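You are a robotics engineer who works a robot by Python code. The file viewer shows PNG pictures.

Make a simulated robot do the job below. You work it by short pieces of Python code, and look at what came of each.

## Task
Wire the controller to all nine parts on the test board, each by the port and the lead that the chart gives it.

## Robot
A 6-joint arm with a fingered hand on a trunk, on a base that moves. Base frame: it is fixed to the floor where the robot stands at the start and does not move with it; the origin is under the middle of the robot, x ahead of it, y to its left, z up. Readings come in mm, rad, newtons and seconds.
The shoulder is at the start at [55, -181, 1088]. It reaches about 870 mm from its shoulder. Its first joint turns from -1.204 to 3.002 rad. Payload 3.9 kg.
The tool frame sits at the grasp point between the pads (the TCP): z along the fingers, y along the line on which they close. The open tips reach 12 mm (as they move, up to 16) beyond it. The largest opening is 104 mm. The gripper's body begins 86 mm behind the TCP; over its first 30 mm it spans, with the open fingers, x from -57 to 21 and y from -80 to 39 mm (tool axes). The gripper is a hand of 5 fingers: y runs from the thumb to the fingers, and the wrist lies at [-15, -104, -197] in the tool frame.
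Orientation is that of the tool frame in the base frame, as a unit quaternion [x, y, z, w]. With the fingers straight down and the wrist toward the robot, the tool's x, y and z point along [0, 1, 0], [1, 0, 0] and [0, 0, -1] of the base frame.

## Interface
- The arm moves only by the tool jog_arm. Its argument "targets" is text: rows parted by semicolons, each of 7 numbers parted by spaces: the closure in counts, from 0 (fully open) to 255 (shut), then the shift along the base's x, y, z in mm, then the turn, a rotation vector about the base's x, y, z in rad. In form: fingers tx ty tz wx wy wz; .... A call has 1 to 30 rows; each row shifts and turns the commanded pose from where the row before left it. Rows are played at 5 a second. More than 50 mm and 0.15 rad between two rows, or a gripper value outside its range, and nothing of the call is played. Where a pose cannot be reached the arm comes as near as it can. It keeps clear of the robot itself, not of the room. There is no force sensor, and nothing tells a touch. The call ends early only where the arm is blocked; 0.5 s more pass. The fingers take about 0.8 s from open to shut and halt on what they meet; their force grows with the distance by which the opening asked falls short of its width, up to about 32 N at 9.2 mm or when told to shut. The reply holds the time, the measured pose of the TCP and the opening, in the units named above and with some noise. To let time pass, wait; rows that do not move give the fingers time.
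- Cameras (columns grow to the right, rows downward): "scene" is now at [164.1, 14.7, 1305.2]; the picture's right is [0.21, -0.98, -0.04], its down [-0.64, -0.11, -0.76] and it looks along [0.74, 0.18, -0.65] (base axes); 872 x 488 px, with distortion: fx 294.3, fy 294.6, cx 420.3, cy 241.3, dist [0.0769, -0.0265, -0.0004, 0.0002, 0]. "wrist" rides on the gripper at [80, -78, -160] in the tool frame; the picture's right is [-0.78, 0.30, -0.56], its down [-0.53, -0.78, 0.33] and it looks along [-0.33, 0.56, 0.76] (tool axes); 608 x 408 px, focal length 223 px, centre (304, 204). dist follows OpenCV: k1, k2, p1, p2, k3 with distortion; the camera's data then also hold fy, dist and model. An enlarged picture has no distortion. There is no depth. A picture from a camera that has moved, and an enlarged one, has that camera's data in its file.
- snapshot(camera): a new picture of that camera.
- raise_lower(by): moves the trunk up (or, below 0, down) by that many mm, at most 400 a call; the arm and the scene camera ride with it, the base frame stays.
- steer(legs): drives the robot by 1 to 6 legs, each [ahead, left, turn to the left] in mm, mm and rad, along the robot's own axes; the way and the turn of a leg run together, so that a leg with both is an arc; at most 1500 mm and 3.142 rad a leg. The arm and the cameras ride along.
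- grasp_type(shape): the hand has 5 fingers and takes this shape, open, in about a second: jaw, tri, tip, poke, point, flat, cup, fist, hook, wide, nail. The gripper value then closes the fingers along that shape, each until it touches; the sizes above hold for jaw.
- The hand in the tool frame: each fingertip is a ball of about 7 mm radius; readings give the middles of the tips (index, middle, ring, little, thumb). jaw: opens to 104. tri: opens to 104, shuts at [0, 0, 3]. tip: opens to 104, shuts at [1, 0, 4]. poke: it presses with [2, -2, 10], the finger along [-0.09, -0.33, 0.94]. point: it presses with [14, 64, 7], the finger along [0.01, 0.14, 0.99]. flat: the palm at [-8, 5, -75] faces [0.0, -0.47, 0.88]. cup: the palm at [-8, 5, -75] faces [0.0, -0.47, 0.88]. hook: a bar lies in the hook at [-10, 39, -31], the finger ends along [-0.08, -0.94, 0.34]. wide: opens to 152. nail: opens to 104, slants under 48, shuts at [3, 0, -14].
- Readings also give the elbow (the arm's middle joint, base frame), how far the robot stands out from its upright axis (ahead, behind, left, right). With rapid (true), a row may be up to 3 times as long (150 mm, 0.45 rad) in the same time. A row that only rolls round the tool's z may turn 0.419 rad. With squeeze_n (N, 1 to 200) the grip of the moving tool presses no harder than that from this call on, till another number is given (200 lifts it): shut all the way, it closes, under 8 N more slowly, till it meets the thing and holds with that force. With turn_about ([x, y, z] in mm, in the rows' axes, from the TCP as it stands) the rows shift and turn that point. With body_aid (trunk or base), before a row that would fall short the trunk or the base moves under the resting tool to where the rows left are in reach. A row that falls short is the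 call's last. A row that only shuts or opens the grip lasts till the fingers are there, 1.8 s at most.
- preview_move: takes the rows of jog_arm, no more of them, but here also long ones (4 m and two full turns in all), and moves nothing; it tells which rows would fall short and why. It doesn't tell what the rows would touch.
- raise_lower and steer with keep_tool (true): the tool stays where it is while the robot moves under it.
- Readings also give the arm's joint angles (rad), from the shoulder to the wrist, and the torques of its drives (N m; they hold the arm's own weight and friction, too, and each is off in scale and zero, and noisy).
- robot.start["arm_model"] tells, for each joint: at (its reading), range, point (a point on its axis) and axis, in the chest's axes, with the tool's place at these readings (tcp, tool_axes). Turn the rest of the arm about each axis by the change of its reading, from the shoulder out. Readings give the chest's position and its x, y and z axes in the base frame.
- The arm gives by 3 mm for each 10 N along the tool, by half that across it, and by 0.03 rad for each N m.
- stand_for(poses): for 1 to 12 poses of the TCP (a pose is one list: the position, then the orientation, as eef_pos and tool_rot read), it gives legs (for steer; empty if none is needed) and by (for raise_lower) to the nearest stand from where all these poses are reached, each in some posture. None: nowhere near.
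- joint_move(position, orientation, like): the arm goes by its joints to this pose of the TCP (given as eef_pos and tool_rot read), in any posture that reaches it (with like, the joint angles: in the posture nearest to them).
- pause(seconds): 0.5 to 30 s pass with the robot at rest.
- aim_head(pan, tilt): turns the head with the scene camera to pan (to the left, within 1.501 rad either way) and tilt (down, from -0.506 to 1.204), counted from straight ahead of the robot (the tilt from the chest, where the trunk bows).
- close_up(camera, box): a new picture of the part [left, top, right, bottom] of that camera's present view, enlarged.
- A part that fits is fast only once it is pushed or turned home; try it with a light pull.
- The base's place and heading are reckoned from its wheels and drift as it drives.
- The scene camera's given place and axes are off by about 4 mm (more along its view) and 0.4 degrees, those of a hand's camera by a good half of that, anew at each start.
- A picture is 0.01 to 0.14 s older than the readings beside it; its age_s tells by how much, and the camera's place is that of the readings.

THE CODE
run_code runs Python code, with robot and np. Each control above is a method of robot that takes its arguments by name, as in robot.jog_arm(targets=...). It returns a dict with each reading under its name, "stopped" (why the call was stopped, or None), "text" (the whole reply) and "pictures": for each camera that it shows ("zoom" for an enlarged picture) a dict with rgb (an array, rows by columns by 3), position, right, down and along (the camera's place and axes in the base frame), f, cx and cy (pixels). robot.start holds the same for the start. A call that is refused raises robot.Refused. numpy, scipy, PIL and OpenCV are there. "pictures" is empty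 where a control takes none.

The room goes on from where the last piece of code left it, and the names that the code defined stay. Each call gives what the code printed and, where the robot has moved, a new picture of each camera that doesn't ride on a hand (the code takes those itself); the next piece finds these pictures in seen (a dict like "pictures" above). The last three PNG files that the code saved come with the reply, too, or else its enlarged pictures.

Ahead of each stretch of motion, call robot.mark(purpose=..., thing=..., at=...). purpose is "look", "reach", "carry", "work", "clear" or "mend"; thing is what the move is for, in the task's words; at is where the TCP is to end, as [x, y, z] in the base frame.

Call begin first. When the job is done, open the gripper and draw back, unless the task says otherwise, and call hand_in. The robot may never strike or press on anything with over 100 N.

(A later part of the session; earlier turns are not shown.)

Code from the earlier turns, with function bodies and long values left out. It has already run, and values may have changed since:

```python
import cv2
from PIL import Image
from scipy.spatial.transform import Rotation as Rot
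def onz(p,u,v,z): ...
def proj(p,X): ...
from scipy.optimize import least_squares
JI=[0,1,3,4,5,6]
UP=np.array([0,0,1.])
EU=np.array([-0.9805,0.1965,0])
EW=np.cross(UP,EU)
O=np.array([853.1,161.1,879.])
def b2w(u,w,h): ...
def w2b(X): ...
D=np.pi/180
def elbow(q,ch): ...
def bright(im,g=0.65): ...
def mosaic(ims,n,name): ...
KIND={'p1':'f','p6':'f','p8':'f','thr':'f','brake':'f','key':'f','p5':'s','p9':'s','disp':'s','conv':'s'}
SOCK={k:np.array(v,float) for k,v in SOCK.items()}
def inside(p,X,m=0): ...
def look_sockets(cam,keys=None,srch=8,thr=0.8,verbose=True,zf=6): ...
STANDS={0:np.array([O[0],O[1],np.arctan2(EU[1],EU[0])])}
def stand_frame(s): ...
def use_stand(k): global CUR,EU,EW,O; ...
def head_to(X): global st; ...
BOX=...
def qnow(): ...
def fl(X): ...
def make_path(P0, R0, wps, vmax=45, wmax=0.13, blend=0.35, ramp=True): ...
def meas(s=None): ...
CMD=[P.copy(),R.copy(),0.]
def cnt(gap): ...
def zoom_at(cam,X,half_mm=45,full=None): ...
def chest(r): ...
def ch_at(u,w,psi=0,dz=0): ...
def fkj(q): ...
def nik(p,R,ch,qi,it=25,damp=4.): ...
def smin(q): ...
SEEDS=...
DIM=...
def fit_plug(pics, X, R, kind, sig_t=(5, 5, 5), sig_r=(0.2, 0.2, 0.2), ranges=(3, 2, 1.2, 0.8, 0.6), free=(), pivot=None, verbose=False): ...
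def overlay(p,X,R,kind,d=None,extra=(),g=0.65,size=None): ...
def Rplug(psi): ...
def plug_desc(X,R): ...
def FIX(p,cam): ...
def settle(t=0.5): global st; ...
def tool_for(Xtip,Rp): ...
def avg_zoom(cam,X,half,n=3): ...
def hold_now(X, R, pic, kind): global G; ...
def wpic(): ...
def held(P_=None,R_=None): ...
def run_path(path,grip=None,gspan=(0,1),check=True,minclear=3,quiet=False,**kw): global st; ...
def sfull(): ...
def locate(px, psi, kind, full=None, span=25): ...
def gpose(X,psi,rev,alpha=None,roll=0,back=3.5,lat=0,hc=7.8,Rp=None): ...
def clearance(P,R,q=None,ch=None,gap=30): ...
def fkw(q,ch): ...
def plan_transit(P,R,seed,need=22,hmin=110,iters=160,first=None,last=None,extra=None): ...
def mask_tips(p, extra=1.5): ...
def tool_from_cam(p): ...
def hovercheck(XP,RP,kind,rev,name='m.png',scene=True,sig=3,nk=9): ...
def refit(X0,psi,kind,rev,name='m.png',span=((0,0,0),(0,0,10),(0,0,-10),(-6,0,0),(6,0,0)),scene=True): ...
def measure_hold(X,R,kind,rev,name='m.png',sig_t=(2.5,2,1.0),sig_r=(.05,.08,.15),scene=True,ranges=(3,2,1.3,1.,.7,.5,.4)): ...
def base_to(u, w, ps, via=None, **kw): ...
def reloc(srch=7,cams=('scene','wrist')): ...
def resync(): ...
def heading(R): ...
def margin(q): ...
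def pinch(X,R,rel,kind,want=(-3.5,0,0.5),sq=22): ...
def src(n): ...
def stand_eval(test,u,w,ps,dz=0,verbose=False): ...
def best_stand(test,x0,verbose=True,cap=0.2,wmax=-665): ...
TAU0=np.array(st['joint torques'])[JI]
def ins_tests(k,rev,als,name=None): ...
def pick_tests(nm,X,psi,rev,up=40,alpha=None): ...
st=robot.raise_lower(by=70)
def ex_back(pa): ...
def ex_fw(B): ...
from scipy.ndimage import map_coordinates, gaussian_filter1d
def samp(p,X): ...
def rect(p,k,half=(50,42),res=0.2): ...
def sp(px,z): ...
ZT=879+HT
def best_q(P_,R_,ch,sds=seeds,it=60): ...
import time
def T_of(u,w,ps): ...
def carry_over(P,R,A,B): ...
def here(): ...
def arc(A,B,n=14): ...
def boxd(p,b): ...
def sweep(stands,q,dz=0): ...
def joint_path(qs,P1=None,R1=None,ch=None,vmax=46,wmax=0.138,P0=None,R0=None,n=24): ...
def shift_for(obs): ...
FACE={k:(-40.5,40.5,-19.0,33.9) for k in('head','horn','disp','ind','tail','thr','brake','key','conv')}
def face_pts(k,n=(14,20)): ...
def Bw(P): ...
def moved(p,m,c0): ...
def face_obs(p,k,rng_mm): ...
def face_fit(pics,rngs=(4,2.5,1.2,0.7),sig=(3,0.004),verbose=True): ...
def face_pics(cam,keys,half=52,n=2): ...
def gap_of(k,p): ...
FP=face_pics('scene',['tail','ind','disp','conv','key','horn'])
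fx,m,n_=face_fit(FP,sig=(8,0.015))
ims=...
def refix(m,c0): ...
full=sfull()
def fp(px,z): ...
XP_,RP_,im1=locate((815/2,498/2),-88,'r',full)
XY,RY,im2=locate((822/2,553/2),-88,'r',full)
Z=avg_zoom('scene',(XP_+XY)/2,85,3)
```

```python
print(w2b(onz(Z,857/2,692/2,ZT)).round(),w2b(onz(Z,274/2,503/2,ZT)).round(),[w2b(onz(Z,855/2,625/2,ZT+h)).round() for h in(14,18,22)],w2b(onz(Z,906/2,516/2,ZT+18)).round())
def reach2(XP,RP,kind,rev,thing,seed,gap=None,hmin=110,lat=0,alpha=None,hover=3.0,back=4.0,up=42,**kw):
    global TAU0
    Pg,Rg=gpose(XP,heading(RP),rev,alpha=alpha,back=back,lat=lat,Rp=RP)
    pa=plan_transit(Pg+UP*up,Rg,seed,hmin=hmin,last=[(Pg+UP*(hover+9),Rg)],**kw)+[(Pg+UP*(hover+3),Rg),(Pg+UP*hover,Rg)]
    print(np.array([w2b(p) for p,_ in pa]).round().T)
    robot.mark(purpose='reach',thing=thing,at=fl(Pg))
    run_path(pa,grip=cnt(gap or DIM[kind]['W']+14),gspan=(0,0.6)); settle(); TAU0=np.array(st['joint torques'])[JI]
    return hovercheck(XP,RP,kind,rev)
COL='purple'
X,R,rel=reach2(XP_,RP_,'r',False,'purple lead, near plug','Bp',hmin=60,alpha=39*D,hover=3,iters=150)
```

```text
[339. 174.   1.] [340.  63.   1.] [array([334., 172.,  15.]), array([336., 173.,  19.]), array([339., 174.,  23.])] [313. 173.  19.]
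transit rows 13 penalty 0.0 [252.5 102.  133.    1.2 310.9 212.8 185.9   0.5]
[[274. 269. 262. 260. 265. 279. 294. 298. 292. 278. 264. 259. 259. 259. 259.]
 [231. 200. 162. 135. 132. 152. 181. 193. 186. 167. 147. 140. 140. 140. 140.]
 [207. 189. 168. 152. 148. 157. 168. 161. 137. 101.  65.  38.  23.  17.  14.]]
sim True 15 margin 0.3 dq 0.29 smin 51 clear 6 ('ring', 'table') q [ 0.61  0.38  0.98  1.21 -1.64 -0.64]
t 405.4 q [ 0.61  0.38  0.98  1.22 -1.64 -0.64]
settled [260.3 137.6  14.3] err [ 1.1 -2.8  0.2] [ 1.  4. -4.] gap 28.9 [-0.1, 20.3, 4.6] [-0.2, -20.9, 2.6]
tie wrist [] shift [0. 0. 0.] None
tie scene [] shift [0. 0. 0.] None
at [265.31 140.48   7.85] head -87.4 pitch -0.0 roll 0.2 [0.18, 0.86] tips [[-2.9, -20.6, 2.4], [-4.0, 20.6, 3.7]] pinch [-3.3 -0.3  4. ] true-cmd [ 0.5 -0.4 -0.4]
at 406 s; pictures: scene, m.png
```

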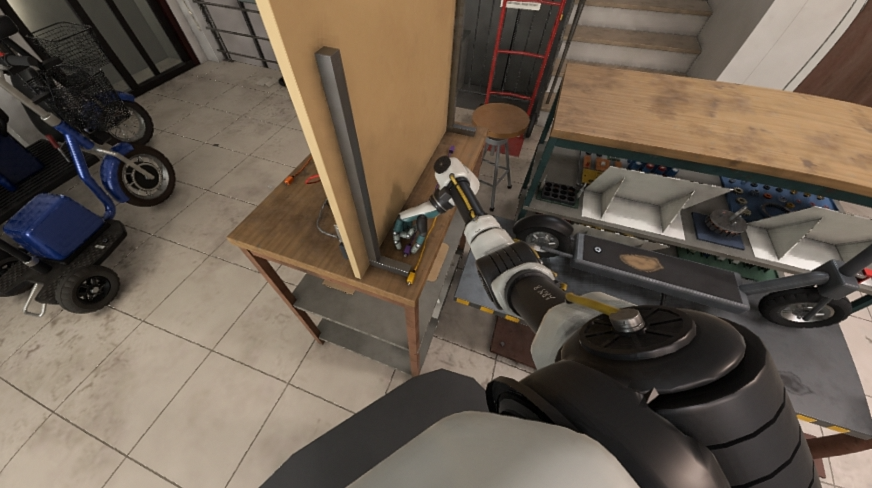

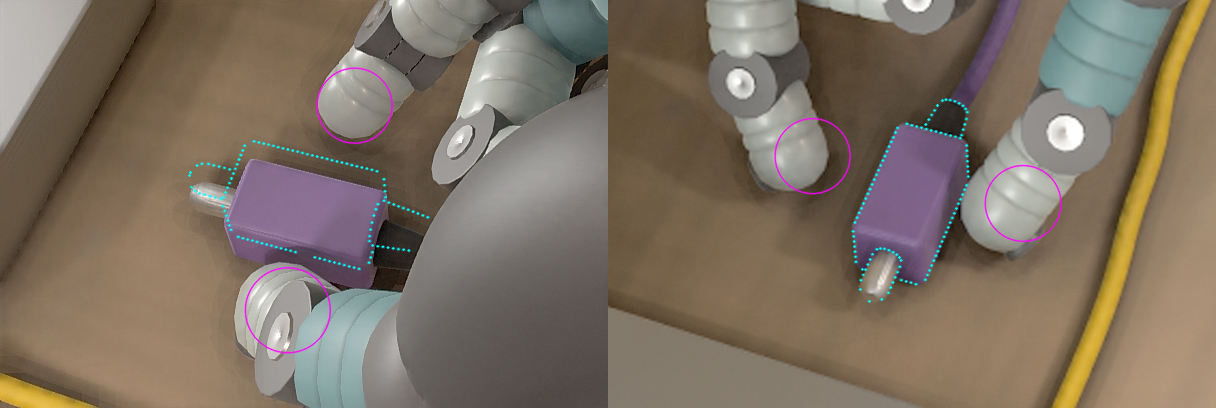

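```python
X,R,rel=refit(X+EW*3,-87.5,'r',False,name='n.png',scene=False)
if abs(rel[1])<6 and abs(rel[2]-4)<2.5:
    pinch(X,R,rel,'r',want=(-4,0,-0.6),sq=25)
    X1,R1=measure_hold(X,R,'r',False,sig_t=(2.5,2,0.5),sig_r=(.03,.012,.15),scene=False)
```

```text
tie wrist [] shift [0. 0. 0.] None
at [263.57 143.79   7.94] head -87.2 pitch 0.0 roll 0.0 [0.88] tips [[-1.4, -24.0, 2.2], [-2.4, 17.3, 3.7]] pinch [-1.7 -3.7  3.9]
settled [257.8 141.9  12.1] err [ 1.  -2.1  2.4] [ 1.  4. -4.] gap 16.2 [0.8, 11.2, 1.9] [1.1, -10.9, 0.8]
tie wrist [] shift [0. 0. 0.] None
hold at [263.02 141.93   8.18] head -85.4 pitch 0.2 roll 0.9 [0.85] [82] pinch on plug [-4.2  0.9  1.1]
at 408 s; pictures: scene, n.png, m.png
```

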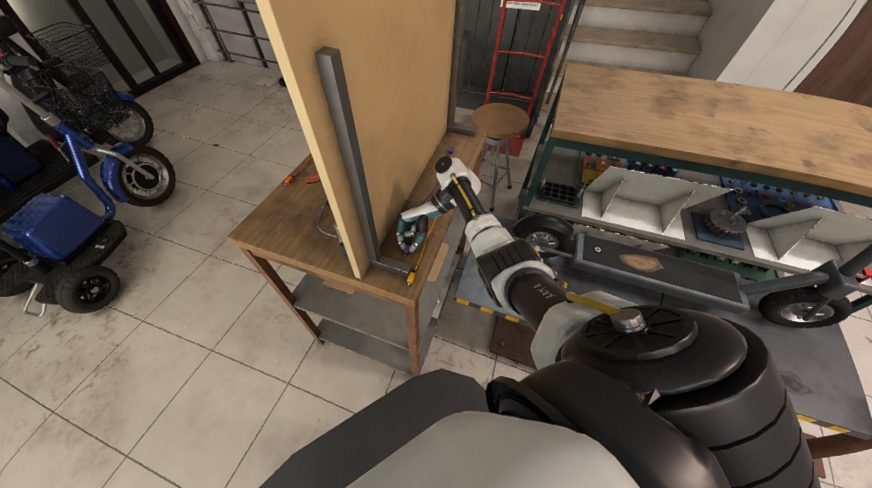

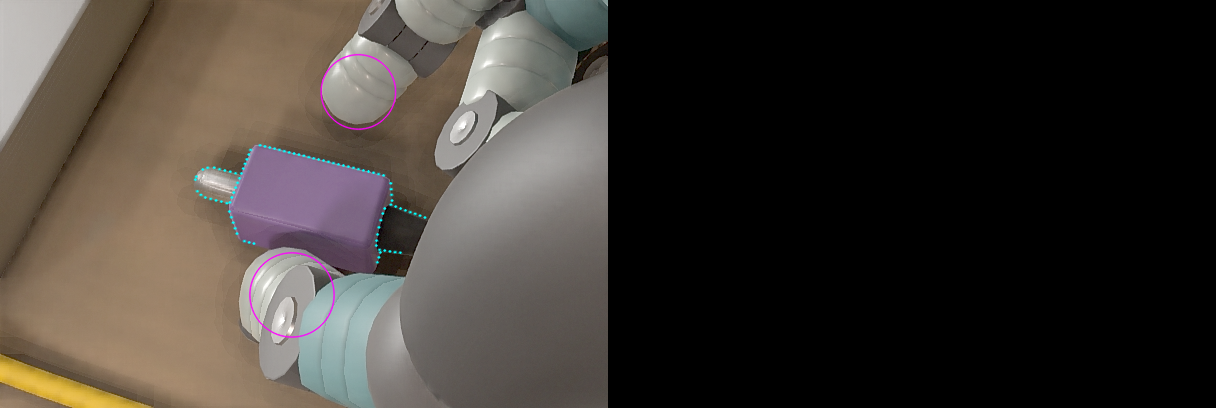

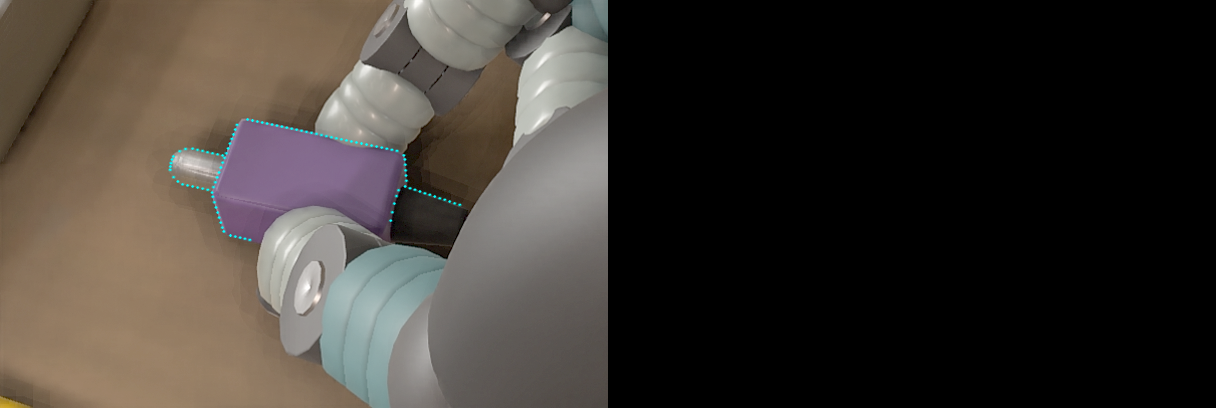

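```python
BOX['footR']=((311,339),(63,174),(0,20)); BOX['postR']=((311,339),(63,88),(0,420))
def es(cost,x0,sg,iters=40,pop=24,seed=0):
    rng=np.random.default_rng(seed); mu=np.array(x0,float); sg=np.array(sg,float); best=(cost(mu),mu.copy())
    for it in range(iters):
        Y=mu+sg*rng.normal(size=(pop,len(mu))); Y[0]=best[1]; c=np.array([cost(y) for y in Y]); o=np.argsort(c)[:pop//4]
        if c[o[0]]<best[0]: best=(c[o[0]],Y[o[0]].copy())
        w_=np.log(len(o)+.5)-np.log(np.arange(1,len(o)+1)); w_/=w_.sum(); nm=w_@Y[o]; sg=0.75*sg+0.25*np.sqrt(w_@(Y[o]-mu)**2); mu=nm
    return best
ch=chest(st); q0=qnow(); axp=G['R'][:,0]
# end postures: plug nose up at the top of the lift
out=[]
for yaw in range(0,360,20):
  for el in(90,70):
    Rp=Rplug(yaw*D)@Rot.from_rotvec([0,-el*D,0]).as_matrix(); R_=Rp@G['R'].T; P_=b2w(230,155,560)-R_@G['X']
    m,q=best_q(P_,R_,ch,[q0,np.array([0.5,0.6,1.8,0,-1,0]),np.array([0.5,0.6,1.8,1,-1,-1.5]),np.array([0.5,0.6,1.8,-1,-1,1.5])],50)
    if q is not None and m>-0.1: print(yaw,el,round(m,2),q.round(2),[(round(a),b,c) for a,b,c in clearance(P_,R_,q,ch)[:1]])
```

```text
at 408 s; pictures: none, as the robot has not moved
```

```python
print(G['R'].round(2),G['X'].round(1),w2b(ch[0]).round(),w2b(ch[0]+ch[1]@fkj(q0)[2][1]).round())
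sds=[q0,np.array([0.5,0.6,1.8,0,-1,0]),np.array([0.5,0.6,1.8,1,-1,-1.5]),np.array([0.5,0.6,1.8,-1,-1,1.5]),np.array([0.8,1.0,1.8,2.2,-1,0]),np.array([0.8,0.6,1.8,0,1,0])]
for U in(230,100):
 for yaw in range(60,300,30):
  for el in(90,55):
    Rp=Rplug(yaw*D)@Rot.from_rotvec([0,-el*D,0]).as_matrix(); R_=Rp@G['R'].T; P_=b2w(U,155,560)-R_@G['X']; sol=[]
    for s_ in sds:
        q,e_=nik(P_,R_,ch,s_,60)
        if e_<0.5 and margin(q)>-0.05 and not any(np.abs(q-x).max()<0.1 for x in sol): sol.append(q)
    for q in sol: print(U,yaw,el,q.round(2),round(margin(q),2),round(smin(q)),[(round(a),b,c) for a,b,c in clearance(P_,R_,q,ch)[:1]])
```

```text
[[ 0.78 -0.02  0.63]
 [-0.04 -1.    0.02]
 [ 0.63 -0.04 -0.78]] [3.2 0.7 6.5] [770. 392. 456.] [607. 473. 457.]
230 90 55 [-1.1   2.13  0.04  1.18 -1.69  2.24] 0.01 97 [(-20, 'cam', 'board')]
230 120 90 [-1.19  1.98  0.78 -2.61  1.12  0.39] -0.04 69 [(20, 'wrist', 'board')]
230 180 90 [-1.07  1.53  0.91 -0.82 -1.5  -2.75] 0.08 45 [(84, 'ttip', 'board')]
230 210 90 [-0.95  0.66  0.44  1.08  1.93  0.7 ] 0.08 47 [(74, 'itip', 'board')]
100 180 90 [-1.14  1.19  0.53 -1.12 -1.86 -2.82] 0.02 67 [(84, 'ttip', 'board')]
100 210 90 [-1.18  0.94  0.32 -1.86 -2.04 -2.37] -0.03 66 [(74, 'itip', 'board')]
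at 408 s; pictures: none, as the robot has not moved
```

```python
rng=np.random.default_rng(0); cand=[]
tgt=b2w(200,155,555)
def cq(q):
    P_,R_=fkw(q,ch); el=np.arcsin((R_@axp)[2]); b=w2b(P_)
    c=abs(b[2]-555)/10+max(0,abs(b[1]-155)-5)/5+max(0,abs(b[0]-180)-120)/10+max(0,70-el/D)/5
    c+=50*max(0,0.15-margin(q))+50*max(0,q[1]-1.1)+0.3*max(0,42-smin(q))+50*max(0,q[4]+0.35)+0.4*np.abs(q-q0).sum()
    c+=0.3*max(0,25-clearance(P_,R_,q,ch)[0][0]); return c
for sd in range(8):
    x0=q0+rng.normal(size=6)*[.5,.3,.4,1,.4,1.2]*(sd>0)
    c,q=es(cq,x0,[.4,.3,.4,.8,.4,.8],iters=45,pop=32,seed=sd); P_,R_=fkw(q,ch); a=R_@axp
    print(round(c,1),q.round(2),w2b(P_).round(),'el',round(np.arcsin(a[2])/D),'az',round(np.arctan2(-a@EU,a@EW)/D),round(smin(q)),elbow(q,ch).round())
```

```text
14.9 [ 0.14 -0.15  0.96 -0.09 -2.07  1.29] [260. 160. 556.] el 60 az 152 42 [306. 591. 380.]
15.0 [ 0.25 -0.16  0.76  0.24 -2.02  0.97] [246. 160. 555.] el 47 az 158 41 [301. 582. 390.]
15.1 [ 0.27 -0.17  0.69  0.33 -2.02  0.9 ] [239. 160. 556.] el 44 az 158 41 [300. 580. 390.]
14.4 [-0.92  0.95  0.09  2.8  -1.95 -0.9 ] [299. 161. 554.] el 33 az -157 75 [344. 539. 648.]
14.8 [ 0.23 -0.16  0.78  0.18 -2.03  1.06] [237. 160. 555.] el 49 az 153 42 [302. 584. 387.]
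14.3 [-0.92  0.95  0.09  2.81 -1.95 -0.84] [299. 160. 555.] el 32 az -161 75 [344. 539. 648.]
14.9 [ 0.22 -0.15  0.83  0.15 -2.03  1.1 ] [252. 160. 555.] el 51 az 154 40 [303. 586. 388.]
15.1 [ 0.04 -0.16  1.1  -0.33 -2.1   1.45] [290. 162. 555.] el 69 az 157 42 [311. 595. 369.]
at 408 s; pictures: none, as the robot has not moved
```

```python
zp=G['R'][:,2]
def cq(q):
    P_,R_=fkw(q,ch); b=w2b(P_); a=R_@axp
    c=abs(b[2]-555)/10+max(0,abs(b[1]-155)-5)/5+max(0,abs(b[0]-180)-120)/10+12*max(0,abs((R_@zp)[2])-0.15)+6*max(0,-a[2])
    c+=50*max(0,0.15-margin(q))+50*max(0,q[1]-1.1)+0.3*max(0,42-smin(q))+50*max(0,q[4]+0.35)+0.4*np.abs(q-q0).sum()
    c+=0.3*max(0,25-clearance(P_,R_,q,ch)[0][0]); return c
sol=[]
for sd in range(10):
    x0=np.array([0.6,0.5,1.9,1.2,-1.0,-0.6])+rng.normal(size=6)*[.3,.3,.2,1.2,.3,1.4]*(sd>0)
    c,q=es(cq,x0,[.3,.3,.3,.6,.3,.6],iters=60,pop=32,seed=sd); P_,R_=fkw(q,ch); a=R_@axp; sol.append((c,q))
    print(round(c,1),q.round(2),w2b(P_).round(),'el',round(np.arcsin(a[2])/D),'az',round(np.arctan2(-a@EU,a@EW)/D),'zp',round((R_@zp)[2],2),round(smin(q)),elbow(q,ch).round())
```

```text
17.3 [ 0.27 -0.2   0.97 -0.05 -2.05 -0.22] [284. 160. 555.] el 0 az -160 zp 0.64 40 [299. 572. 384.]
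4.9 [-0.88  0.91  0.13  2.76 -1.91 -0.25] [300. 160. 555.] el 13 az 178 zp -0.15 74 [345. 552. 645.]
11.1 [ 0.26 -0.19  0.58  0.56 -2.03  1.4 ] [229. 160. 555.] el 32 az 123 zp 0.15 42 [300. 575. 385.]
17.3 [ 0.28 -0.21  0.95 -0.04 -2.05 -0.29] [276. 160. 555.] el -3 az -160 zp 0.63 41 [298. 569. 383.]
12.0 [ 0.21 -0.18  0.76  0.26 -2.06  1.6 ] [232. 160. 555.] el 42 az 115 zp 0.15 42 [302. 581. 382.]
17.4 [ 0.34 -0.21  0.81  0.18 -2.03 -0.32] [270. 160. 555.] el 0 az -156 zp 0.77 42 [295. 564. 389.]
13.1 [ 0.18 -0.17  0.88  0.13 -2.07  1.68] [257. 160. 555.] el 48 az 114 zp 0.14 40 [304. 585. 380.]
17.6 [ 0.2  -0.2   1.06 -0.25 -2.08 -0.18] [288. 160. 555.] el 0 az -162 zp 0.53 41 [302. 577. 377.]
11.1 [ 0.26 -0.19  0.54  0.63 -2.04  1.34] [228. 160. 555.] el 30 az 126 zp 0.15 42 [300. 575. 385.]
11.1 [ 0.26 -0.19  0.56  0.59 -2.04  1.37] [227. 160. 555.] el 31 az 124 zp 0.15 42 [300. 576. 386.]
at 408 s; pictures: none, as the robot has not moved
```

```python
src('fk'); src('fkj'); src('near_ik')
import types
used=set()
for n,f in list(globals().items()):
    if isinstance(f,types.FunctionType) and n not in('cq','es'):
        def names(co):
            s=set(co.co_names)
            for k in co.co_consts:
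                if isinstance(k,types.CodeType): s|=names(k)
            return s
        used|=names(f.__code__)
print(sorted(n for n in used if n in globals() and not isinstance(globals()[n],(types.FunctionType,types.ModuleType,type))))
print(robot.start['arm_model'])
```

```text
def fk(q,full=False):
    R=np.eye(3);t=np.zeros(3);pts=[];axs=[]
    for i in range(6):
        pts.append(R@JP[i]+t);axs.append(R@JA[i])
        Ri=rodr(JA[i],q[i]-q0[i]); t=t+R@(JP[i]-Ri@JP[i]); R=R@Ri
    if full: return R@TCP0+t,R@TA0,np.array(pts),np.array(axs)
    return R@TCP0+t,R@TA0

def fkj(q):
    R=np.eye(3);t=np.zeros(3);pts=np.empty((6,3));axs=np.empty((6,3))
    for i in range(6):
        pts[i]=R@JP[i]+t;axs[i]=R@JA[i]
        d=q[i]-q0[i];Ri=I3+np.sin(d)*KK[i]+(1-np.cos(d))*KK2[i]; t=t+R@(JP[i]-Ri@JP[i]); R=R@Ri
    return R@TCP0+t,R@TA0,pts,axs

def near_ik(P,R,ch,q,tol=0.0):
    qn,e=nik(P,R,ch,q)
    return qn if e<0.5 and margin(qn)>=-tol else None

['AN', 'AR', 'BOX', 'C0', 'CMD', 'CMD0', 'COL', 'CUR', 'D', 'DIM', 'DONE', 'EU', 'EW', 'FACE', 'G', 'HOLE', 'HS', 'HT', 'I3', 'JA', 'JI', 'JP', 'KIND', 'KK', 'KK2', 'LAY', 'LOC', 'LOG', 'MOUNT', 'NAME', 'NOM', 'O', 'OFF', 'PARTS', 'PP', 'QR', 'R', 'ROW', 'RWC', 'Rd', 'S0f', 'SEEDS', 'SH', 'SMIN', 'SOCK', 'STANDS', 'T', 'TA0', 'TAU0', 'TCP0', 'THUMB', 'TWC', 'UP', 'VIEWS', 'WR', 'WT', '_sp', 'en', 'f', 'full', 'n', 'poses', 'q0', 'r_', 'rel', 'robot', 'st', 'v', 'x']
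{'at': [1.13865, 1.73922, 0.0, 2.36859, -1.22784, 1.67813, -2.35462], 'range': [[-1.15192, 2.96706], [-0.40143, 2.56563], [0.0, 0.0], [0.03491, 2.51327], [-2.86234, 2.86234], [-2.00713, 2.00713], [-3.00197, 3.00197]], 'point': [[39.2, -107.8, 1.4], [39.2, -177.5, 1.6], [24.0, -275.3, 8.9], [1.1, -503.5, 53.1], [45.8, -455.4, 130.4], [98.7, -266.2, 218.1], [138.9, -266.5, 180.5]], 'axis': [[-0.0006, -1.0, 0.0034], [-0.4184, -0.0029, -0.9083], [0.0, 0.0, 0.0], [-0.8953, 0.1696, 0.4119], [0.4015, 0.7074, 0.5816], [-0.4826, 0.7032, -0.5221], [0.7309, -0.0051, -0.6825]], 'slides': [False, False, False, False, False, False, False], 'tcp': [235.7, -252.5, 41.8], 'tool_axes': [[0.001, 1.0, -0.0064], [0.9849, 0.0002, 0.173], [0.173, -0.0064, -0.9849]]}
at 408 s; pictures: none, as the robot has not moved
```

```python
q0=np.array(robot.start['arm_model']['at'])[JI]
qs_=qnow(); print((fkw(qs_,ch)[0]-meas()[0]).round(1))
def cq(q):
    P_,R_=fkw(q,ch); b=w2b(P_); a=R_@axp
    c=abs(b[2]-555)/10+max(0,abs(b[1]-155)-5)/5+max(0,abs(b[0]-180)-120)/10+12*max(0,abs((R_@zp)[2])-0.15)+2*(1-a[2])
    c+=50*max(0,0.2-margin(q))+50*max(0,q[1]-1.05)+0.3*max(0,42-smin(q))+50*max(0,q[4]+0.35)+0.4*np.abs(q-qs_).sum()
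    c+=0.3*max(0,30-clearance(P_,R_,q,ch)[0][0]); return c
sol=[]
for sd in range(10):
    x0=np.array([0.6,0.5,1.9,1.2,-1.0,-0.6])+rng.normal(size=6)*[.3,.3,.2,1.2,.3,1.4]*(sd>0)
    c,q=es(cq,x0,[.3,.3,.3,.6,.3,.6],iters=60,pop=32,seed=sd); P_,R_=fkw(q,ch); a=R_@axp; sol.append((c,q))
    print(round(c,1),q.round(2),w2b(P_).round(),'el',round(np.arcsin(a[2])/D),'az',round(np.arctan2(-a@EU,a@EW)/D),'zp',round((R_@zp)[2],2),round(smin(q)),elbow(q,ch).round())
```

```text
[ 1.8 -1.9 -1.2]
4.7 [ 0.74  0.85  2.04  0.75 -0.98 -0.1 ] [110. 156. 555.] el -41 az -163 zp 0.15 58 [308. 496. 315.]
1.9 [ 0.66  0.99  1.48  2.47 -0.7   0.78] [117. 159. 555.] el 81 az -117 zp 0.14 66 [307. 541. 331.]
4.3 [ 0.61  0.45  1.99 -0.2  -0.68  0.45] [103. 150. 555.] el -12 az 178 zp 0.15 66 [372. 412. 230.]
4.2 [ 0.52  0.25  2.13 -0.49 -0.61  0.62] [169. 150. 555.] el 0 az 179 zp 0.15 48 [429. 380. 192.]
2.0 [ 0.69  0.97  1.47  2.29 -0.65  0.93] [ 86. 155. 555.] el 82 az -149 zp 0.13 56 [306. 533. 331.]
4.4 [ 0.73  0.99  1.88  1.25 -0.75 -0.37] [ 96. 151. 555.] el -38 az -151 zp 0.13 57 [302. 535. 342.]
2.0 [ 0.74  0.96  1.49  1.99 -0.73  1.32] [ 70. 151. 555.] el 75 az 164 zp 0.14 54 [302. 525. 336.]
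2.7 [ 0.57  0.4   1.51 -1.77 -0.64 -2.57] [103. 157. 555.] el 76 az -92 zp -0.15 54 [388. 406. 216.]
2.9 [ 0.43  0.75  1.6  -2.27 -0.46 -1.56] [155. 159. 555.] el 63 az -79 zp -0.15 49 [350. 515. 251.]
5.9 [ 0.36  0.99  2.18  0.58 -0.66 -2.8 ] [146. 160. 555.] el 37 az 96 zp -0.38 42 [335. 575. 297.]
at 408 s; pictures: none, as the robot has not moved
```

```python
from math import comb
def bez(qs,n=16):
    qs=np.array(qs); m=len(qs)-1; t=np.linspace(0,1,n+1)[:,None]
    return sum(comb(m,k)*t**k*(1-t)**(m-k)*qs[k] for k in range(m+1))
def qpen(q,m=0.15): return 50*max(0,m-margin(q))+50*max(0,q[1]-1.05)+0.3*max(0,42-smin(q))+50*max(0,q[4]+0.35)
P1=CMD[0]+UP*35; q1=nik(P1,CMD[1],ch,qnow(),30)[0]
def clift(x,verbose=False):
    Q=bez([q1,x[:6],x[6:12],x[12:]],14); c=0; F=[fkw(q,ch) for q in Q]; B=np.array([w2b(f[0]) for f in F]); tq=np.array([abs((f[1]@zp)[2]) for f in F])
    for i,q in enumerate(Q[1:],1):
        c+=0.3*qpen(q)+0.1*max(0,min(30,20+5*i)-clearance(F[i][0],F[i][1],q,ch)[0][0])+max(0,abs(B[i,1]-146)-8)/12+0.25*tq[i]*B[i,2]/500
    c+=abs(B[-1,2]-560)/10+max(0,abs(B[-1,0]-210)-40)/10+12*max(0,tq[-1]-0.15)+2*(1-(F[-1][1]@axp)[2])+qpen(Q[-1],0.2)
    c+=np.linalg.norm(np.diff(B,axis=0),axis=1).sum()/60+0.4*np.abs(np.diff(Q,axis=0)).sum()
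    if verbose: print(B.round().T,tq.round(2),Q[-1].round(2),np.arcsin((F[-1][1]@axp)[2])/D,[round(clearance(F[i][0],F[i][1],q,ch)[0][0]) for i,q in enumerate(Q)],sep='\n')
    return c
qe=np.array([0.55,0.99,1.7,2.4,-0.7,0.8]); x0=np.r_[q1*0.67+qe*0.33,q1*0.33+qe*0.67,qe]
t0=time.time(); c,xl=es(clift,x0,np.tile([.12,.12,.15,.2,.15,.2],3),iters=70,pop=28); print(c,time.time()-t0); clift(xl,True)
```

```text
11.443377451143974 43.43133592605591
[[257. 259. 256. 250. 240. 229. 218. 208. 201. 196. 194. 192. 191. 190. 188.]
 [144. 144. 144. 144. 145. 145. 147. 148. 149. 151. 151. 151. 151. 150. 148.]
 [ 45.  46.  57.  78. 107. 144. 187. 235. 285. 336. 385. 432. 477. 519. 560.]]
[1.   0.99 0.97 0.92 0.85 0.76 0.64 0.51 0.37 0.24 0.12 0.04 0.   0.01 0.02]
[ 0.6   1.    1.65  2.54 -0.75  1.06]
83.80118893577108
[34, 34, 36, 48, 53, 55, 57, 58, 60, 61, 61, 61, 60, 58, 57]
at 408 s; pictures: none, as the robot has not moved
```

```python
def bez_path(qs,first=None,vmax=36,wmax=0.12,ch=None,P1=None,R1=None,n=20):
    ch=ch or chest(st); Q=bez(qs,n); F=[fkw(q,ch) for q in Q]; A=first[-1] if first else (CMD[0],CMD[1])
    P1=F[-1][0] if P1 is None else P1; R1=F[-1][1] if R1 is None else R1
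    d0,d1=A[0]-F[0][0],P1-F[-1][0]; r0=Rot.from_matrix(A[1]@F[0][1].T).as_rotvec(); r1=Rot.from_matrix(R1@F[-1][1].T).as_rotvec()
    wps=[(F[i][0]+d0*(1-t)+d1*t,Rot.from_rotvec(r0*(1-t)+r1*t).as_matrix()@F[i][1]) for i,t in enumerate(np.linspace(0,1,n+1))][1:]
    return list(first or [])+wps
wps=bez_path([q1,xl[:6],xl[6:12],xl[12:]],first=[(P1,CMD[1])])
pa=make_path(CMD[0],CMD[1],wps,vmax=34,wmax=0.13); print(len(pa)); print(np.array([w2b(p) for p,_ in pa]).round().T)
robot.mark(purpose='carry',thing='purple lead to the front of the board',at=fl(b2w(*SOCK['p7'])))
run_path(pa); settle(1.0)
X,R=held(); F=mask_tips(avg_zoom('wrist',X,30,2)); X,R=held(*tool_from_cam(F))
X1,R1,inf=fit_plug([F],X,R,'r',sig_t=(.5,.7,.9),sig_r=(.04,.2,.05),ranges=(2,1.3,1,.7,.5,.4)); print('slip',inf['x'][:3].round(1),(inf['x'][3:6]/D).round(1),inf['inl'])
mosaic([overlay(F,X1,R1,'r'),wpic()['rgb']],2,'m.png')
```

```text
23
[[257. 257. 259. 258. 255. 251. 245. 238. 231. 223. 216. 210. 204. 200. 197. 195. 193. 192. 191. 191. 190. 189. 188.]
 [144. 144. 144. 144. 144. 144. 144. 145. 145. 146. 147. 148. 149. 150. 150. 151. 151. 151. 151. 151. 149. 148. 148.]
 [ 23.  44.  46.  52.  61.  75.  92. 113. 137. 165. 196. 229. 263. 296. 330. 363. 397. 431. 464. 498. 531. 551. 560.]]
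sim True 23 margin 0.31 dq 0.13 smin 48 clear 15 ('ring', 'table') q [ 0.6   1.    1.65  2.54 -0.75  1.06]
t 413.6 q [ 0.59  1.    1.67  2.52 -0.72  1.08]
settled [190.4 145.7 562.8] err [ 2.2 -2.   2.8] [-1.  7. -7.] gap 16.2 [1.1, 11.3, 3.7] [0.9, -11.2, 1.6]
slip [ 0.1  0.3 -0.5] [ 0.2  0.9 -0.8] [0.84]
at 417 s; pictures: scene, m.png
```

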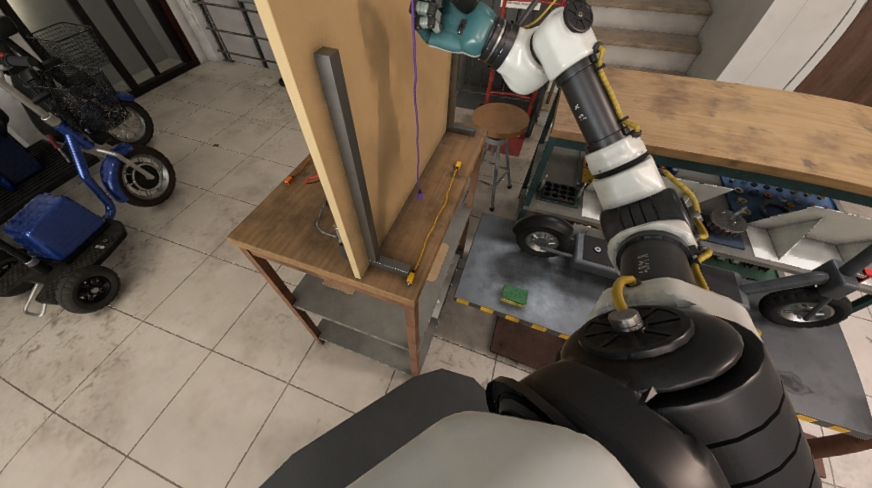

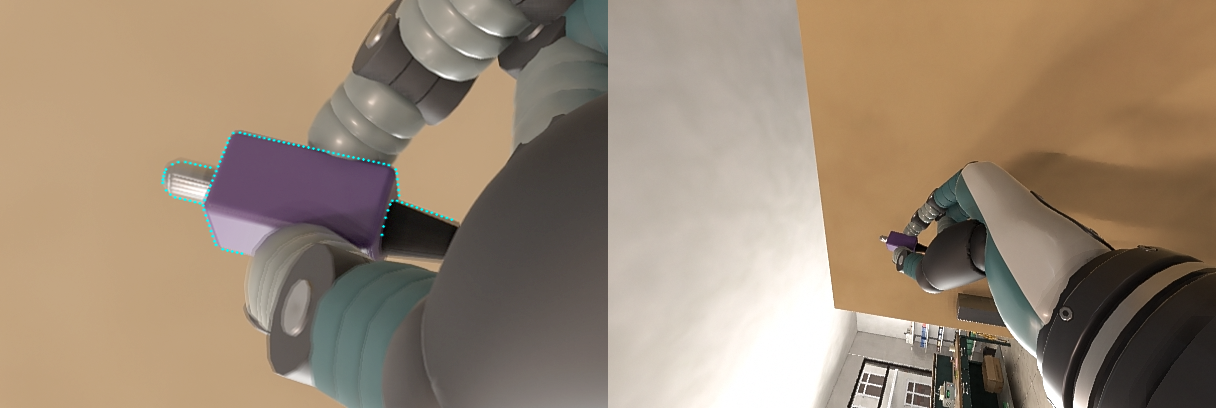

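```python
hold_now(X1,R1,F,'r')
tp={**ins_tests('p7',False,(39,28)),**ins_tests('horn',False,(40,28)),**pick_tests('free',b2w(-315,-255,8),105*D,False)}
for x0_ in ([-150,-700,22,0],[-250,-700,15,0],[-60,-720,32,0]): x=best_stand(tp,x0_,cap=0.25)
full=sfull(); Xh=held()[0]; z=zoom_at('scene',Xh-UP*484,60,full); Image.fromarray(z['rgb']).save('m.png')
print(w2b(Xh).round())
```

```text
[-296. -714.   22.    0.]
{'p7/39': 0.51, 'p7-45': 0.4, 'p7/28': 0.57, 'horn/40': 0.39, 'horn-45': 0.3, 'horn/28': 0.26, 'free': 0.25, 'freeup': 0.26}
[-331. -699.   16.    0.]
{'p7/39': 0.5, 'p7-45': 0.39, 'p7/28': 0.56, 'horn/40': 0.41, 'horn-45': 0.3, 'horn/28': 0.29, 'free': 0.25, 'freeup': 0.26}
[-220. -764.   31.    0.]
{'p7/39': 0.52, 'p7-45': 0.46, 'p7/28': 0.43, 'horn/40': 0.39, 'horn-45': 0.27, 'horn/28': 0.29, 'free': 0.25, 'freeup': 0.26}
[193. 144. 569.]
at 422 s; pictures: m.png
```

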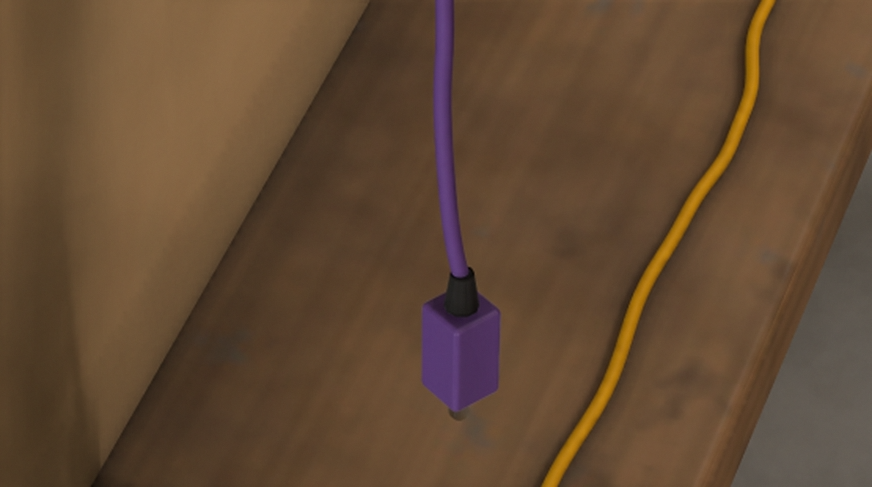

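```python
SF=(-285,-730,23); chF=ch_at(SF[0],SF[1],SF[2]*D,0); stand_eval(tp,*SF,0,True)
qc=qnow().copy(); axp=G['R'][:,0]; zp=G['R'][:,2]
def plan_lay(k,chF,land,qc,seed=0,x0=None,iters=70,pre=75):
    Pt,Rt=tool_for(b2w(*SOCK[k])-EW*7,Rplug(0)); Pe=Pt-EW*pre+UP*22
    qe=nik(Pe,Rt,chF,np.array(SEEDS['Ni']),80)[0]; E=w2b(Pe); L=np.array(land,float)
    def cost(x,verbose=False):
        Q=bez([x[:6],x[6:12],x[12:18],qe],14); F=[fkw(q,chF) for q in Q]; B=np.array([w2b(f[0]) for f in F]); tq=np.array([abs((f[1]@zp)[2]) for f in F]); el=np.array([(f[1]@axp)[2] for f in F]); c=0
        s=np.clip((L[2]-45-B[:,2])/(L[2]-45-E[2]),0,1); T_=np.c_[np.interp(s,[0,0.75,1],[L[0],E[0]-45,E[0]]),np.interp(s,[0,0.7,1],[L[1],-225,E[1]])]
        for i,q in enumerate(Q[:-1]):
            c+=0.3*qpen(q,0.12)+0.1*max(0,35-clearance(F[i][0],F[i][1],q,chF)[0][0])+max(0,np.linalg.norm(B[i,:2]-T_[i])-20)/60+0.15*tq[i]*B[i,2]/500+0.6*max(0,-el[i])
        c+=max(0,np.linalg.norm(B[0]-L)-8)/8+8*max(0,tq[0]-0.2)+0.25*np.abs(x[:6]-qc).sum()+0.05*np.maximum(np.diff(B[:,2]),0).sum()
        c+=np.linalg.norm(np.diff(B,axis=0),axis=1).sum()/80+0.4*np.abs(np.diff(Q,axis=0)).sum()
        if verbose: print(B.round().T,tq.round(2),el.round(2),Q[[0,5,10,-1]].round(2),[round(clearance(F[i][0],F[i][1],q,chF)[0][0]) for i,q in enumerate(Q)],[round(margin(q),2) for q in Q],sep='\n')
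        return c
    return cost,qe,(Pe,Rt)
LAND=(-335,-275,555); costL,qeL,PRe=plan_lay('p7',chF,LAND,qc); print(qeL.round(2))
def cs(q):
    P_,R_=fkw(q,chF); return np.linalg.norm(w2b(P_)-LAND)/8+8*max(0,abs((R_@zp)[2])-0.2)+qpen(q,0.12)+0.25*np.abs(q-qc).sum()+0.4*np.abs(q-qeL).sum()+2*max(0,-(R_@axp)[2])
for sd in range(8):
    x0=np.array([0.6,0.3,2.1,1.0,-0.9,1.0])+rng.normal(size=6)*[.3,.3,.2,1.2,.3,1.0]*(sd>0)
    c,q=es(cs,x0,[.3,.3,.3,.6,.3,.6],iters=70,pop=32,seed=sd); P_,R_=fkw(q,chF); a=R_@axp
    print(round(c,1),q.round(2),w2b(P_).round(),'el',round(np.arcsin(a[2])/D),'az',round(np.arctan2(-a@EU,a@EW)/D),'zp',round((R_@zp)[2],2),round(smin(q)),elbow(q,chF).round())
```

```text
{'p7/39': 0.54, 'p7-45': 0.42, 'p7/28': 0.52, 'horn/40': 0.41, 'horn-45': 0.31, 'horn/28': 0.28, 'free': 0.25, 'freeup': 0.26}
[ 0.17  0.3   1.63 -0.58 -1.51  2.17]
2.6 [ 0.53  0.87  2.22  2.01 -0.76  1.96] [-335. -275.  555.] el 63 az 53 zp -0.01 56 [  62. -424.  290.]
2.4 [ 0.74  0.42  1.63  2.57 -1.36  1.42] [-335. -275.  555.] el 83 az 34 zp -0.1 90 [ -83. -385.  255.]
3.1 [ 0.34  0.5   2.39  1.19 -0.46  1.53] [-337. -272.  556.] el 71 az 156 zp 0.2 42 [ -23. -469.  193.]
5.1 [ 0.88  0.68  2.39  1.38 -1.27 -0.15] [-335. -275.  555.] el -47 az 125 zp 0.2 51 [ -12. -365.  317.]
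3.9 [ 0.59  0.82  2.03  2.56 -0.65 -0.66] [-335. -275.  555.] el 3 az 154 zp 0.2 56 [  44. -413.  287.]
3.0 [ 0.36  0.61  2.39  1.28 -0.51  1.74] [-337. -273.  555.] el 78 az 132 zp 0.2 42 [   7. -458.  215.]
2.5 [ 0.6   0.89  2.21  1.93 -0.9   2.06] [-335. -275.  555.] el 57 az 62 zp 0.1 64 [  60. -414.  303.]
2.5 [ 0.54  0.76  2.08  2.29 -0.84  1.8 ] [-335. -275.  555.] el 65 az 42 zp -0.17 75 [  33. -419.  269.]
at 422 s; pictures: none, as the robot has not moved
```

```python
qa=np.array([0.45,0.72,2.3,1.6,-0.62,1.85]); x0=np.r_[qa,np.array([0.2,0.4,2.3,0.9,-0.7,1.6]),np.array([0.0,0.3,2.1,0.0,-1.2,1.8])]
t0=time.time(); c,xL=es(costL,x0,np.tile([.12,.12,.12,.25,.15,.25],3),iters=90,pop=28); print(c,time.time()-t0); costL(xL,True)
```

```text
15.49729981252803 52.20195651054382
[[-341. -342. -322. -290. -252. -215. -181. -153. -128. -107.  -88.  -68.  -49.  -32.  -25.]
 [-270. -240. -217. -203. -197. -198. -204. -211. -216. -216. -210. -196. -175. -145. -111.]
 [ 552.  504.  464.  425.  387.  350.  317.  286.  259.  232.  205.  177.  148.  120.   99.]]
[0.14 0.   0.12 0.25 0.4  0.55 0.68 0.76 0.81 0.84 0.86 0.89 0.93 0.98 1.  ]
[0.91 0.95 0.96 0.94 0.9  0.83 0.74 0.62 0.52 0.42 0.34 0.27 0.2  0.11 0.  ]
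[[ 0.45  0.78  2.27  1.91 -0.62  2.  ]
 [-0.14  0.2   2.38 -0.34 -0.69  2.15]
 [-0.26  0.12  2.09 -1.17 -1.07  2.17]
 [ 0.17  0.3   1.63 -0.58 -1.51  2.17]]
[207, 179, 175, 174, 167, 169, 178, 188, 183, 160, 138, 119, 110, 105, 68]
[np.float64(0.24), np.float64(0.18), np.float64(0.14), np.float64(0.12), np.float64(0.12), np.float64(0.13), np.float64(0.16), np.float64(0.19), np.float64(0.17), np.float64(0.18), np.float64(0.19), np.float64(0.22), np.float64(0.26), np.float64(0.31), np.float64(0.41)]
at 422 s; pictures: none, as the robot has not moved
```

```python
SC=(690,-775,25)
sweep([here(),(765,260,100),(790,-200,55),SC],qnow()); sweep([SC,SF],xL[:6])
base_to(SC[0],SC[1],SC[2]*D,via=[(765,260,100*D),(790,-200,55*D)]); resync()
head_to(b2w(250,-150,150)); print(st['head pan, tilt'])
mosaic([wpic()['rgb']],1,'m.png')
```

```text
[765 260 100] base 89 table arm 53 ('itip', 'board') hand [161. 318. 563.] [193. 465. 563.]
[ 790 -200   55] base 89 table arm 110 ('cam', 'scoot') hand [386. 437. 563.] [531. 350. 563.]
[ 690 -775   25] base 111 table arm 162 ('elbow', 'cab') hand [678.  84. 563.] [ 740. -169.  563.]
[-285 -730   23] base 90 table arm 207 ('cam', 'board') hand [ 102. -296.  552.] [-341. -270.  552.]
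steer [[  43.05   99.09   -0.72]
 [-127.21  455.3    -0.79]
 [-380.53  451.35   -0.52]] None False [ 691.627 -766.668    0.433]
settled [ 746.4 -160.   562.4] err [0.2 5.  2.4] [-2. -3. -0.] gap 14.9 [1.1, 11.3, 3.7] [1.1, -12.2, 3.4]
[0.208, 0.67]
at 436 s; pictures: scene, m.png
```

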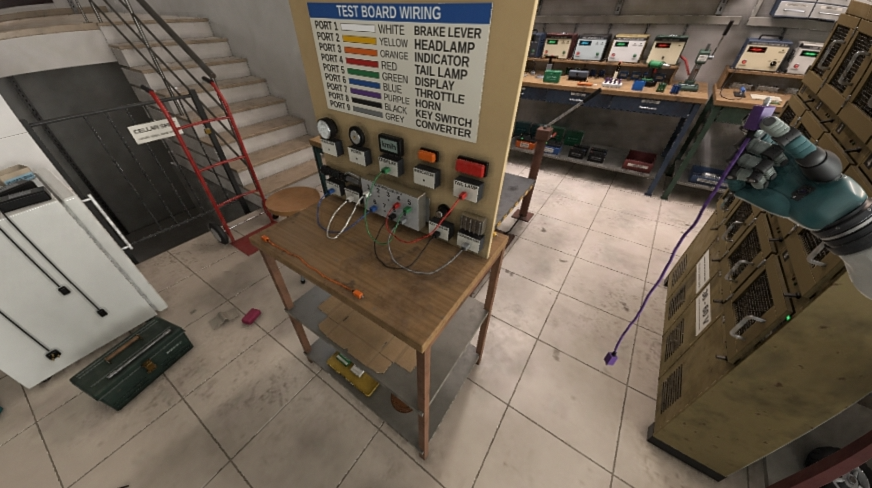

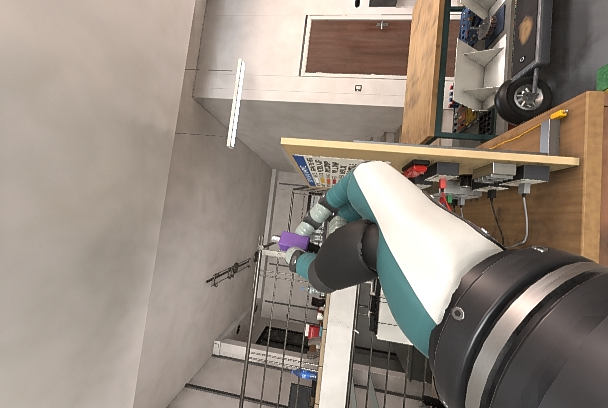

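```python
def reface(keys=('head','horn','disp','ind','tail','conv','key','thr','brake'),big=True):
    for rngs,sig in (((16,10,6,3),(25,0.03)),((3,1.5,0.8),(6,0.01)))[(0 if big else 1):]:
        FP=face_pics('scene',keys,half=70 if rngs[0]>5 else 52,n=1); fx,m,n_=face_fit(FP,rngs=rngs,sig=sig)
        if n_>60: refix(m,next(iter(FP.values()))['position'])
        else: print('weak fit'); return False
    return True
reface()
full=sfull()
for px in((120,408),(192,345),(250,320)): b=w2b(onz(full,px[0],px[1],0)); print(b.round(),np.hypot(b[0]-SF[0],b[1]-SF[1]).round())
Image.fromarray(full['rgb']).save('m.png')
```

```text
faces {'head': 25, 'horn': 27, 'disp': 26, 'ind': 25, 'tail': 27, 'conv': 23, 'key': 23, 'thr': 27, 'brake': 30} inliers 201 / 233 m [-25.1 -13.1  -6.9] [-16.1   0.7 -17.8]
robot [ 664.3 -771.5   23.8]
faces {'key': 4, 'thr': 7, 'brake': 5} inliers 8 / 16 m [ 0.6 -2.2  1. ] [-1.4  0.5 -0.2]
weak fit
[ -972. -1013.  -879.] 743.0
[-1057.  -658.  -879.] 775.0
[-951. -377. -879.] 754.0
at 438 s; pictures: m.png
```

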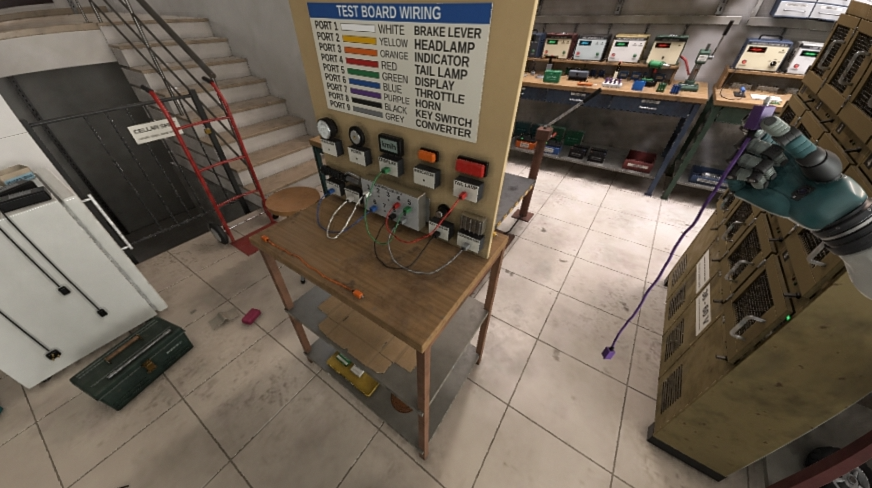

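```python
use_stand(CUR-1); print(np.round(here(),1))
v=look_sockets('scene',keys=['ind','horn','head','p2','p3','p7'],srch=18,thr=0.9,verbose=True)
reloc(18,cams=('scene',)); reface(big=False); Image.fromarray(full['rgb']).save('m.png')
```

```text
[ 691.6 -766.7   24.8]
scene head 0.49 [-10.   15.9] [7.7 7.5]
scene horn 0.57 [-13.   13.8] [5.5 8.2]
scene p2 0.98 [ 18.  -12.2] [6.8 6.5]
scene p7 0.4 [ 11.1 -11.1] [9.8 6.6]
scene p3 0.54 [16.  -8.6] [10.   7.4]
scene ind 0.46 [-18.9  19.2] [7.4 6.4]
reloc [1] shift [-29.749  20.147   0.001] rms 0.54
reloc [1] shift [-0.246  0.377  0.   ] rms 0.01
robot [ 658.221 -751.696    0.433]
faces {'head': 16, 'horn': 18, 'disp': 16, 'ind': 19, 'tail': 17, 'key': 5, 'thr': 26, 'brake': 16} inliers 120 / 133 m [-1.  -9.8 -8.8] [-8.3 -6.4 -6.7]
robot [ 652.5 -757.8   24.4]
at 438 s; pictures: m.png
```

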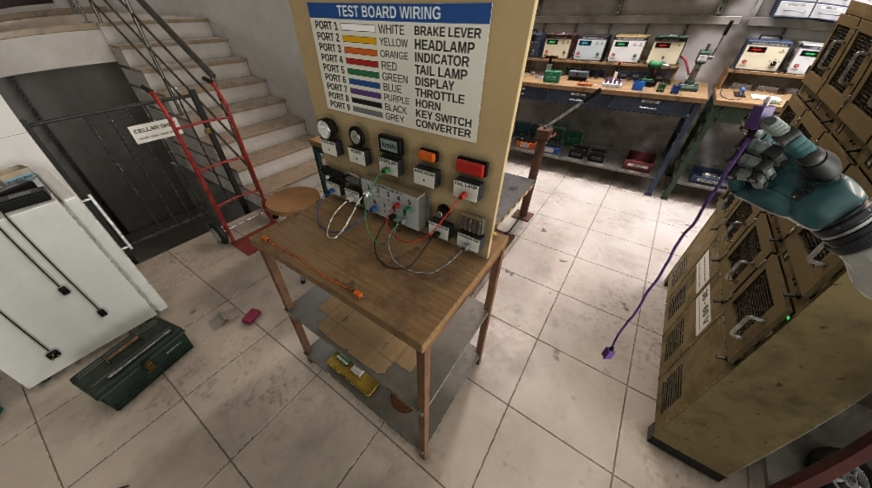

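```python
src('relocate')
full=sfull(); Za=zoom_at('scene',b2w(225,12,200),190,full); Zb=zoom_at('scene',b2w(-200,12,170),240,full)
def draw_model(p):
    im=np.ascontiguousarray(bright(p['rgb'],0.8))
    for k in SOCK:
        uv=proj(p,b2w(*SOCK[k])); cv2.circle(im,(int(uv[0]),int(uv[1])),4,(0,255,255),1,cv2.LINE_AA)
    return im
mosaic([draw_model(Za),draw_model(Zb)],2,'m.png')
```

```text
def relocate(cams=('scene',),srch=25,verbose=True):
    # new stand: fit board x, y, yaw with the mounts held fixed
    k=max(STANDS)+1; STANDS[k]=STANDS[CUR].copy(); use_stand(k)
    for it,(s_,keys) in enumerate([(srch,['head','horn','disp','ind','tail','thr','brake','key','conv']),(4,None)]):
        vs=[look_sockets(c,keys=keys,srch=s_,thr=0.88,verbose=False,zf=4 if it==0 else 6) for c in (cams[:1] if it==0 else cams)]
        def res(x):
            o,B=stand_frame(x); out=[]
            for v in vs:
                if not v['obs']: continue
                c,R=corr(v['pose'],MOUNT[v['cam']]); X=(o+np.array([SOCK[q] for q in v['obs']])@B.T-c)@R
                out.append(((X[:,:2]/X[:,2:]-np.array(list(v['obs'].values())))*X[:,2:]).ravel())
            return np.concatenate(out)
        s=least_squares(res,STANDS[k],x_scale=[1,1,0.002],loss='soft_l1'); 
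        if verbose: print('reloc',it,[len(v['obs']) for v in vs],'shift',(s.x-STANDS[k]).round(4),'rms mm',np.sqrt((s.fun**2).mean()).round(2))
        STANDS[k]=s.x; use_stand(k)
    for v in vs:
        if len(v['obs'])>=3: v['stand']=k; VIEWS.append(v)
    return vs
at 438 s; pictures: m.png
```

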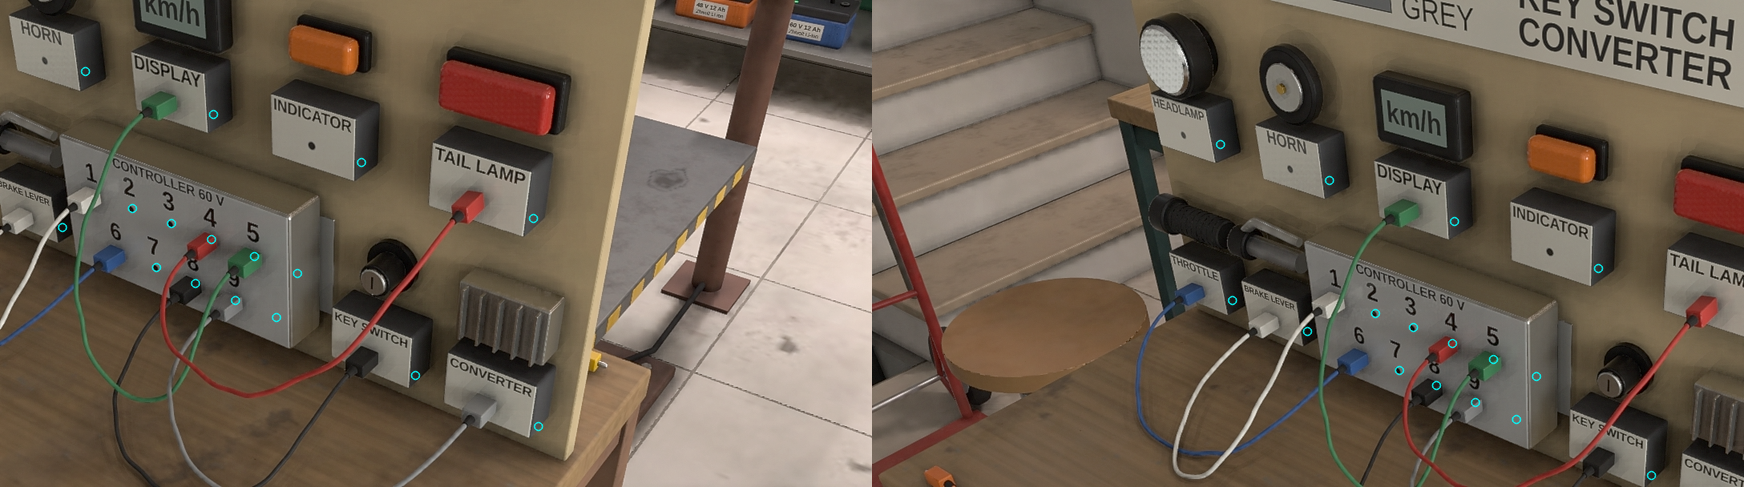

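```python
def manual_stand(obs):
    def res(x):
        o,B=stand_frame(x); return np.concatenate([proj(p,o+B@np.array(SOCK[k] if isinstance(k,str) else k))-np.array(px) for p,px,k in obs])
    s=least_squares(res,STANDS[CUR],x_scale=[1,1,.002]); k=max(STANDS)+1; STANDS[k]=s.x; use_stand(k); print(s.fun.round(1),np.round(here(),1))
manual_stand([(Za,(311,146),'ind'),(Za,(45,61),'horn'),(Za,(132,208),'p2'),(Za,(171,224),'p3'),(Za,(156,267),'p7'),(Zb,(311,135),'head'),(Zb,(418,170),'horn'),(Zb,(678,252),'ind')])
reloc(5,cams=('scene',)); reface(big=False); Image.fromarray(draw_model(Za)).save('m.png')
```

```text
[ 0.9 -0.5 -0.1 -0.5 -0.7  1.1 -0.6  0.  -0.4  0.7  0.5  0.1  0.3 -0.9 -0.  -0.3] [ 690.5 -766.6   23.6]
reloc [6] shift [ 0.339  0.067 -0.   ] rms 0.05
reloc [6] shift [-0.011 -0.008  0.   ] rms 0.06
robot [ 690.68  -766.549    0.412]
faces {'head': 68, 'horn': 68, 'disp': 60, 'ind': 68, 'tail': 64, 'conv': 60, 'key': 58, 'thr': 59, 'brake': 58} inliers 561 / 563 m [-0.4  0.8  0.9] [0.8 0.3 0.7]
robot [ 690.6 -766.2   23.6]
at 438 s; pictures: m.png
```

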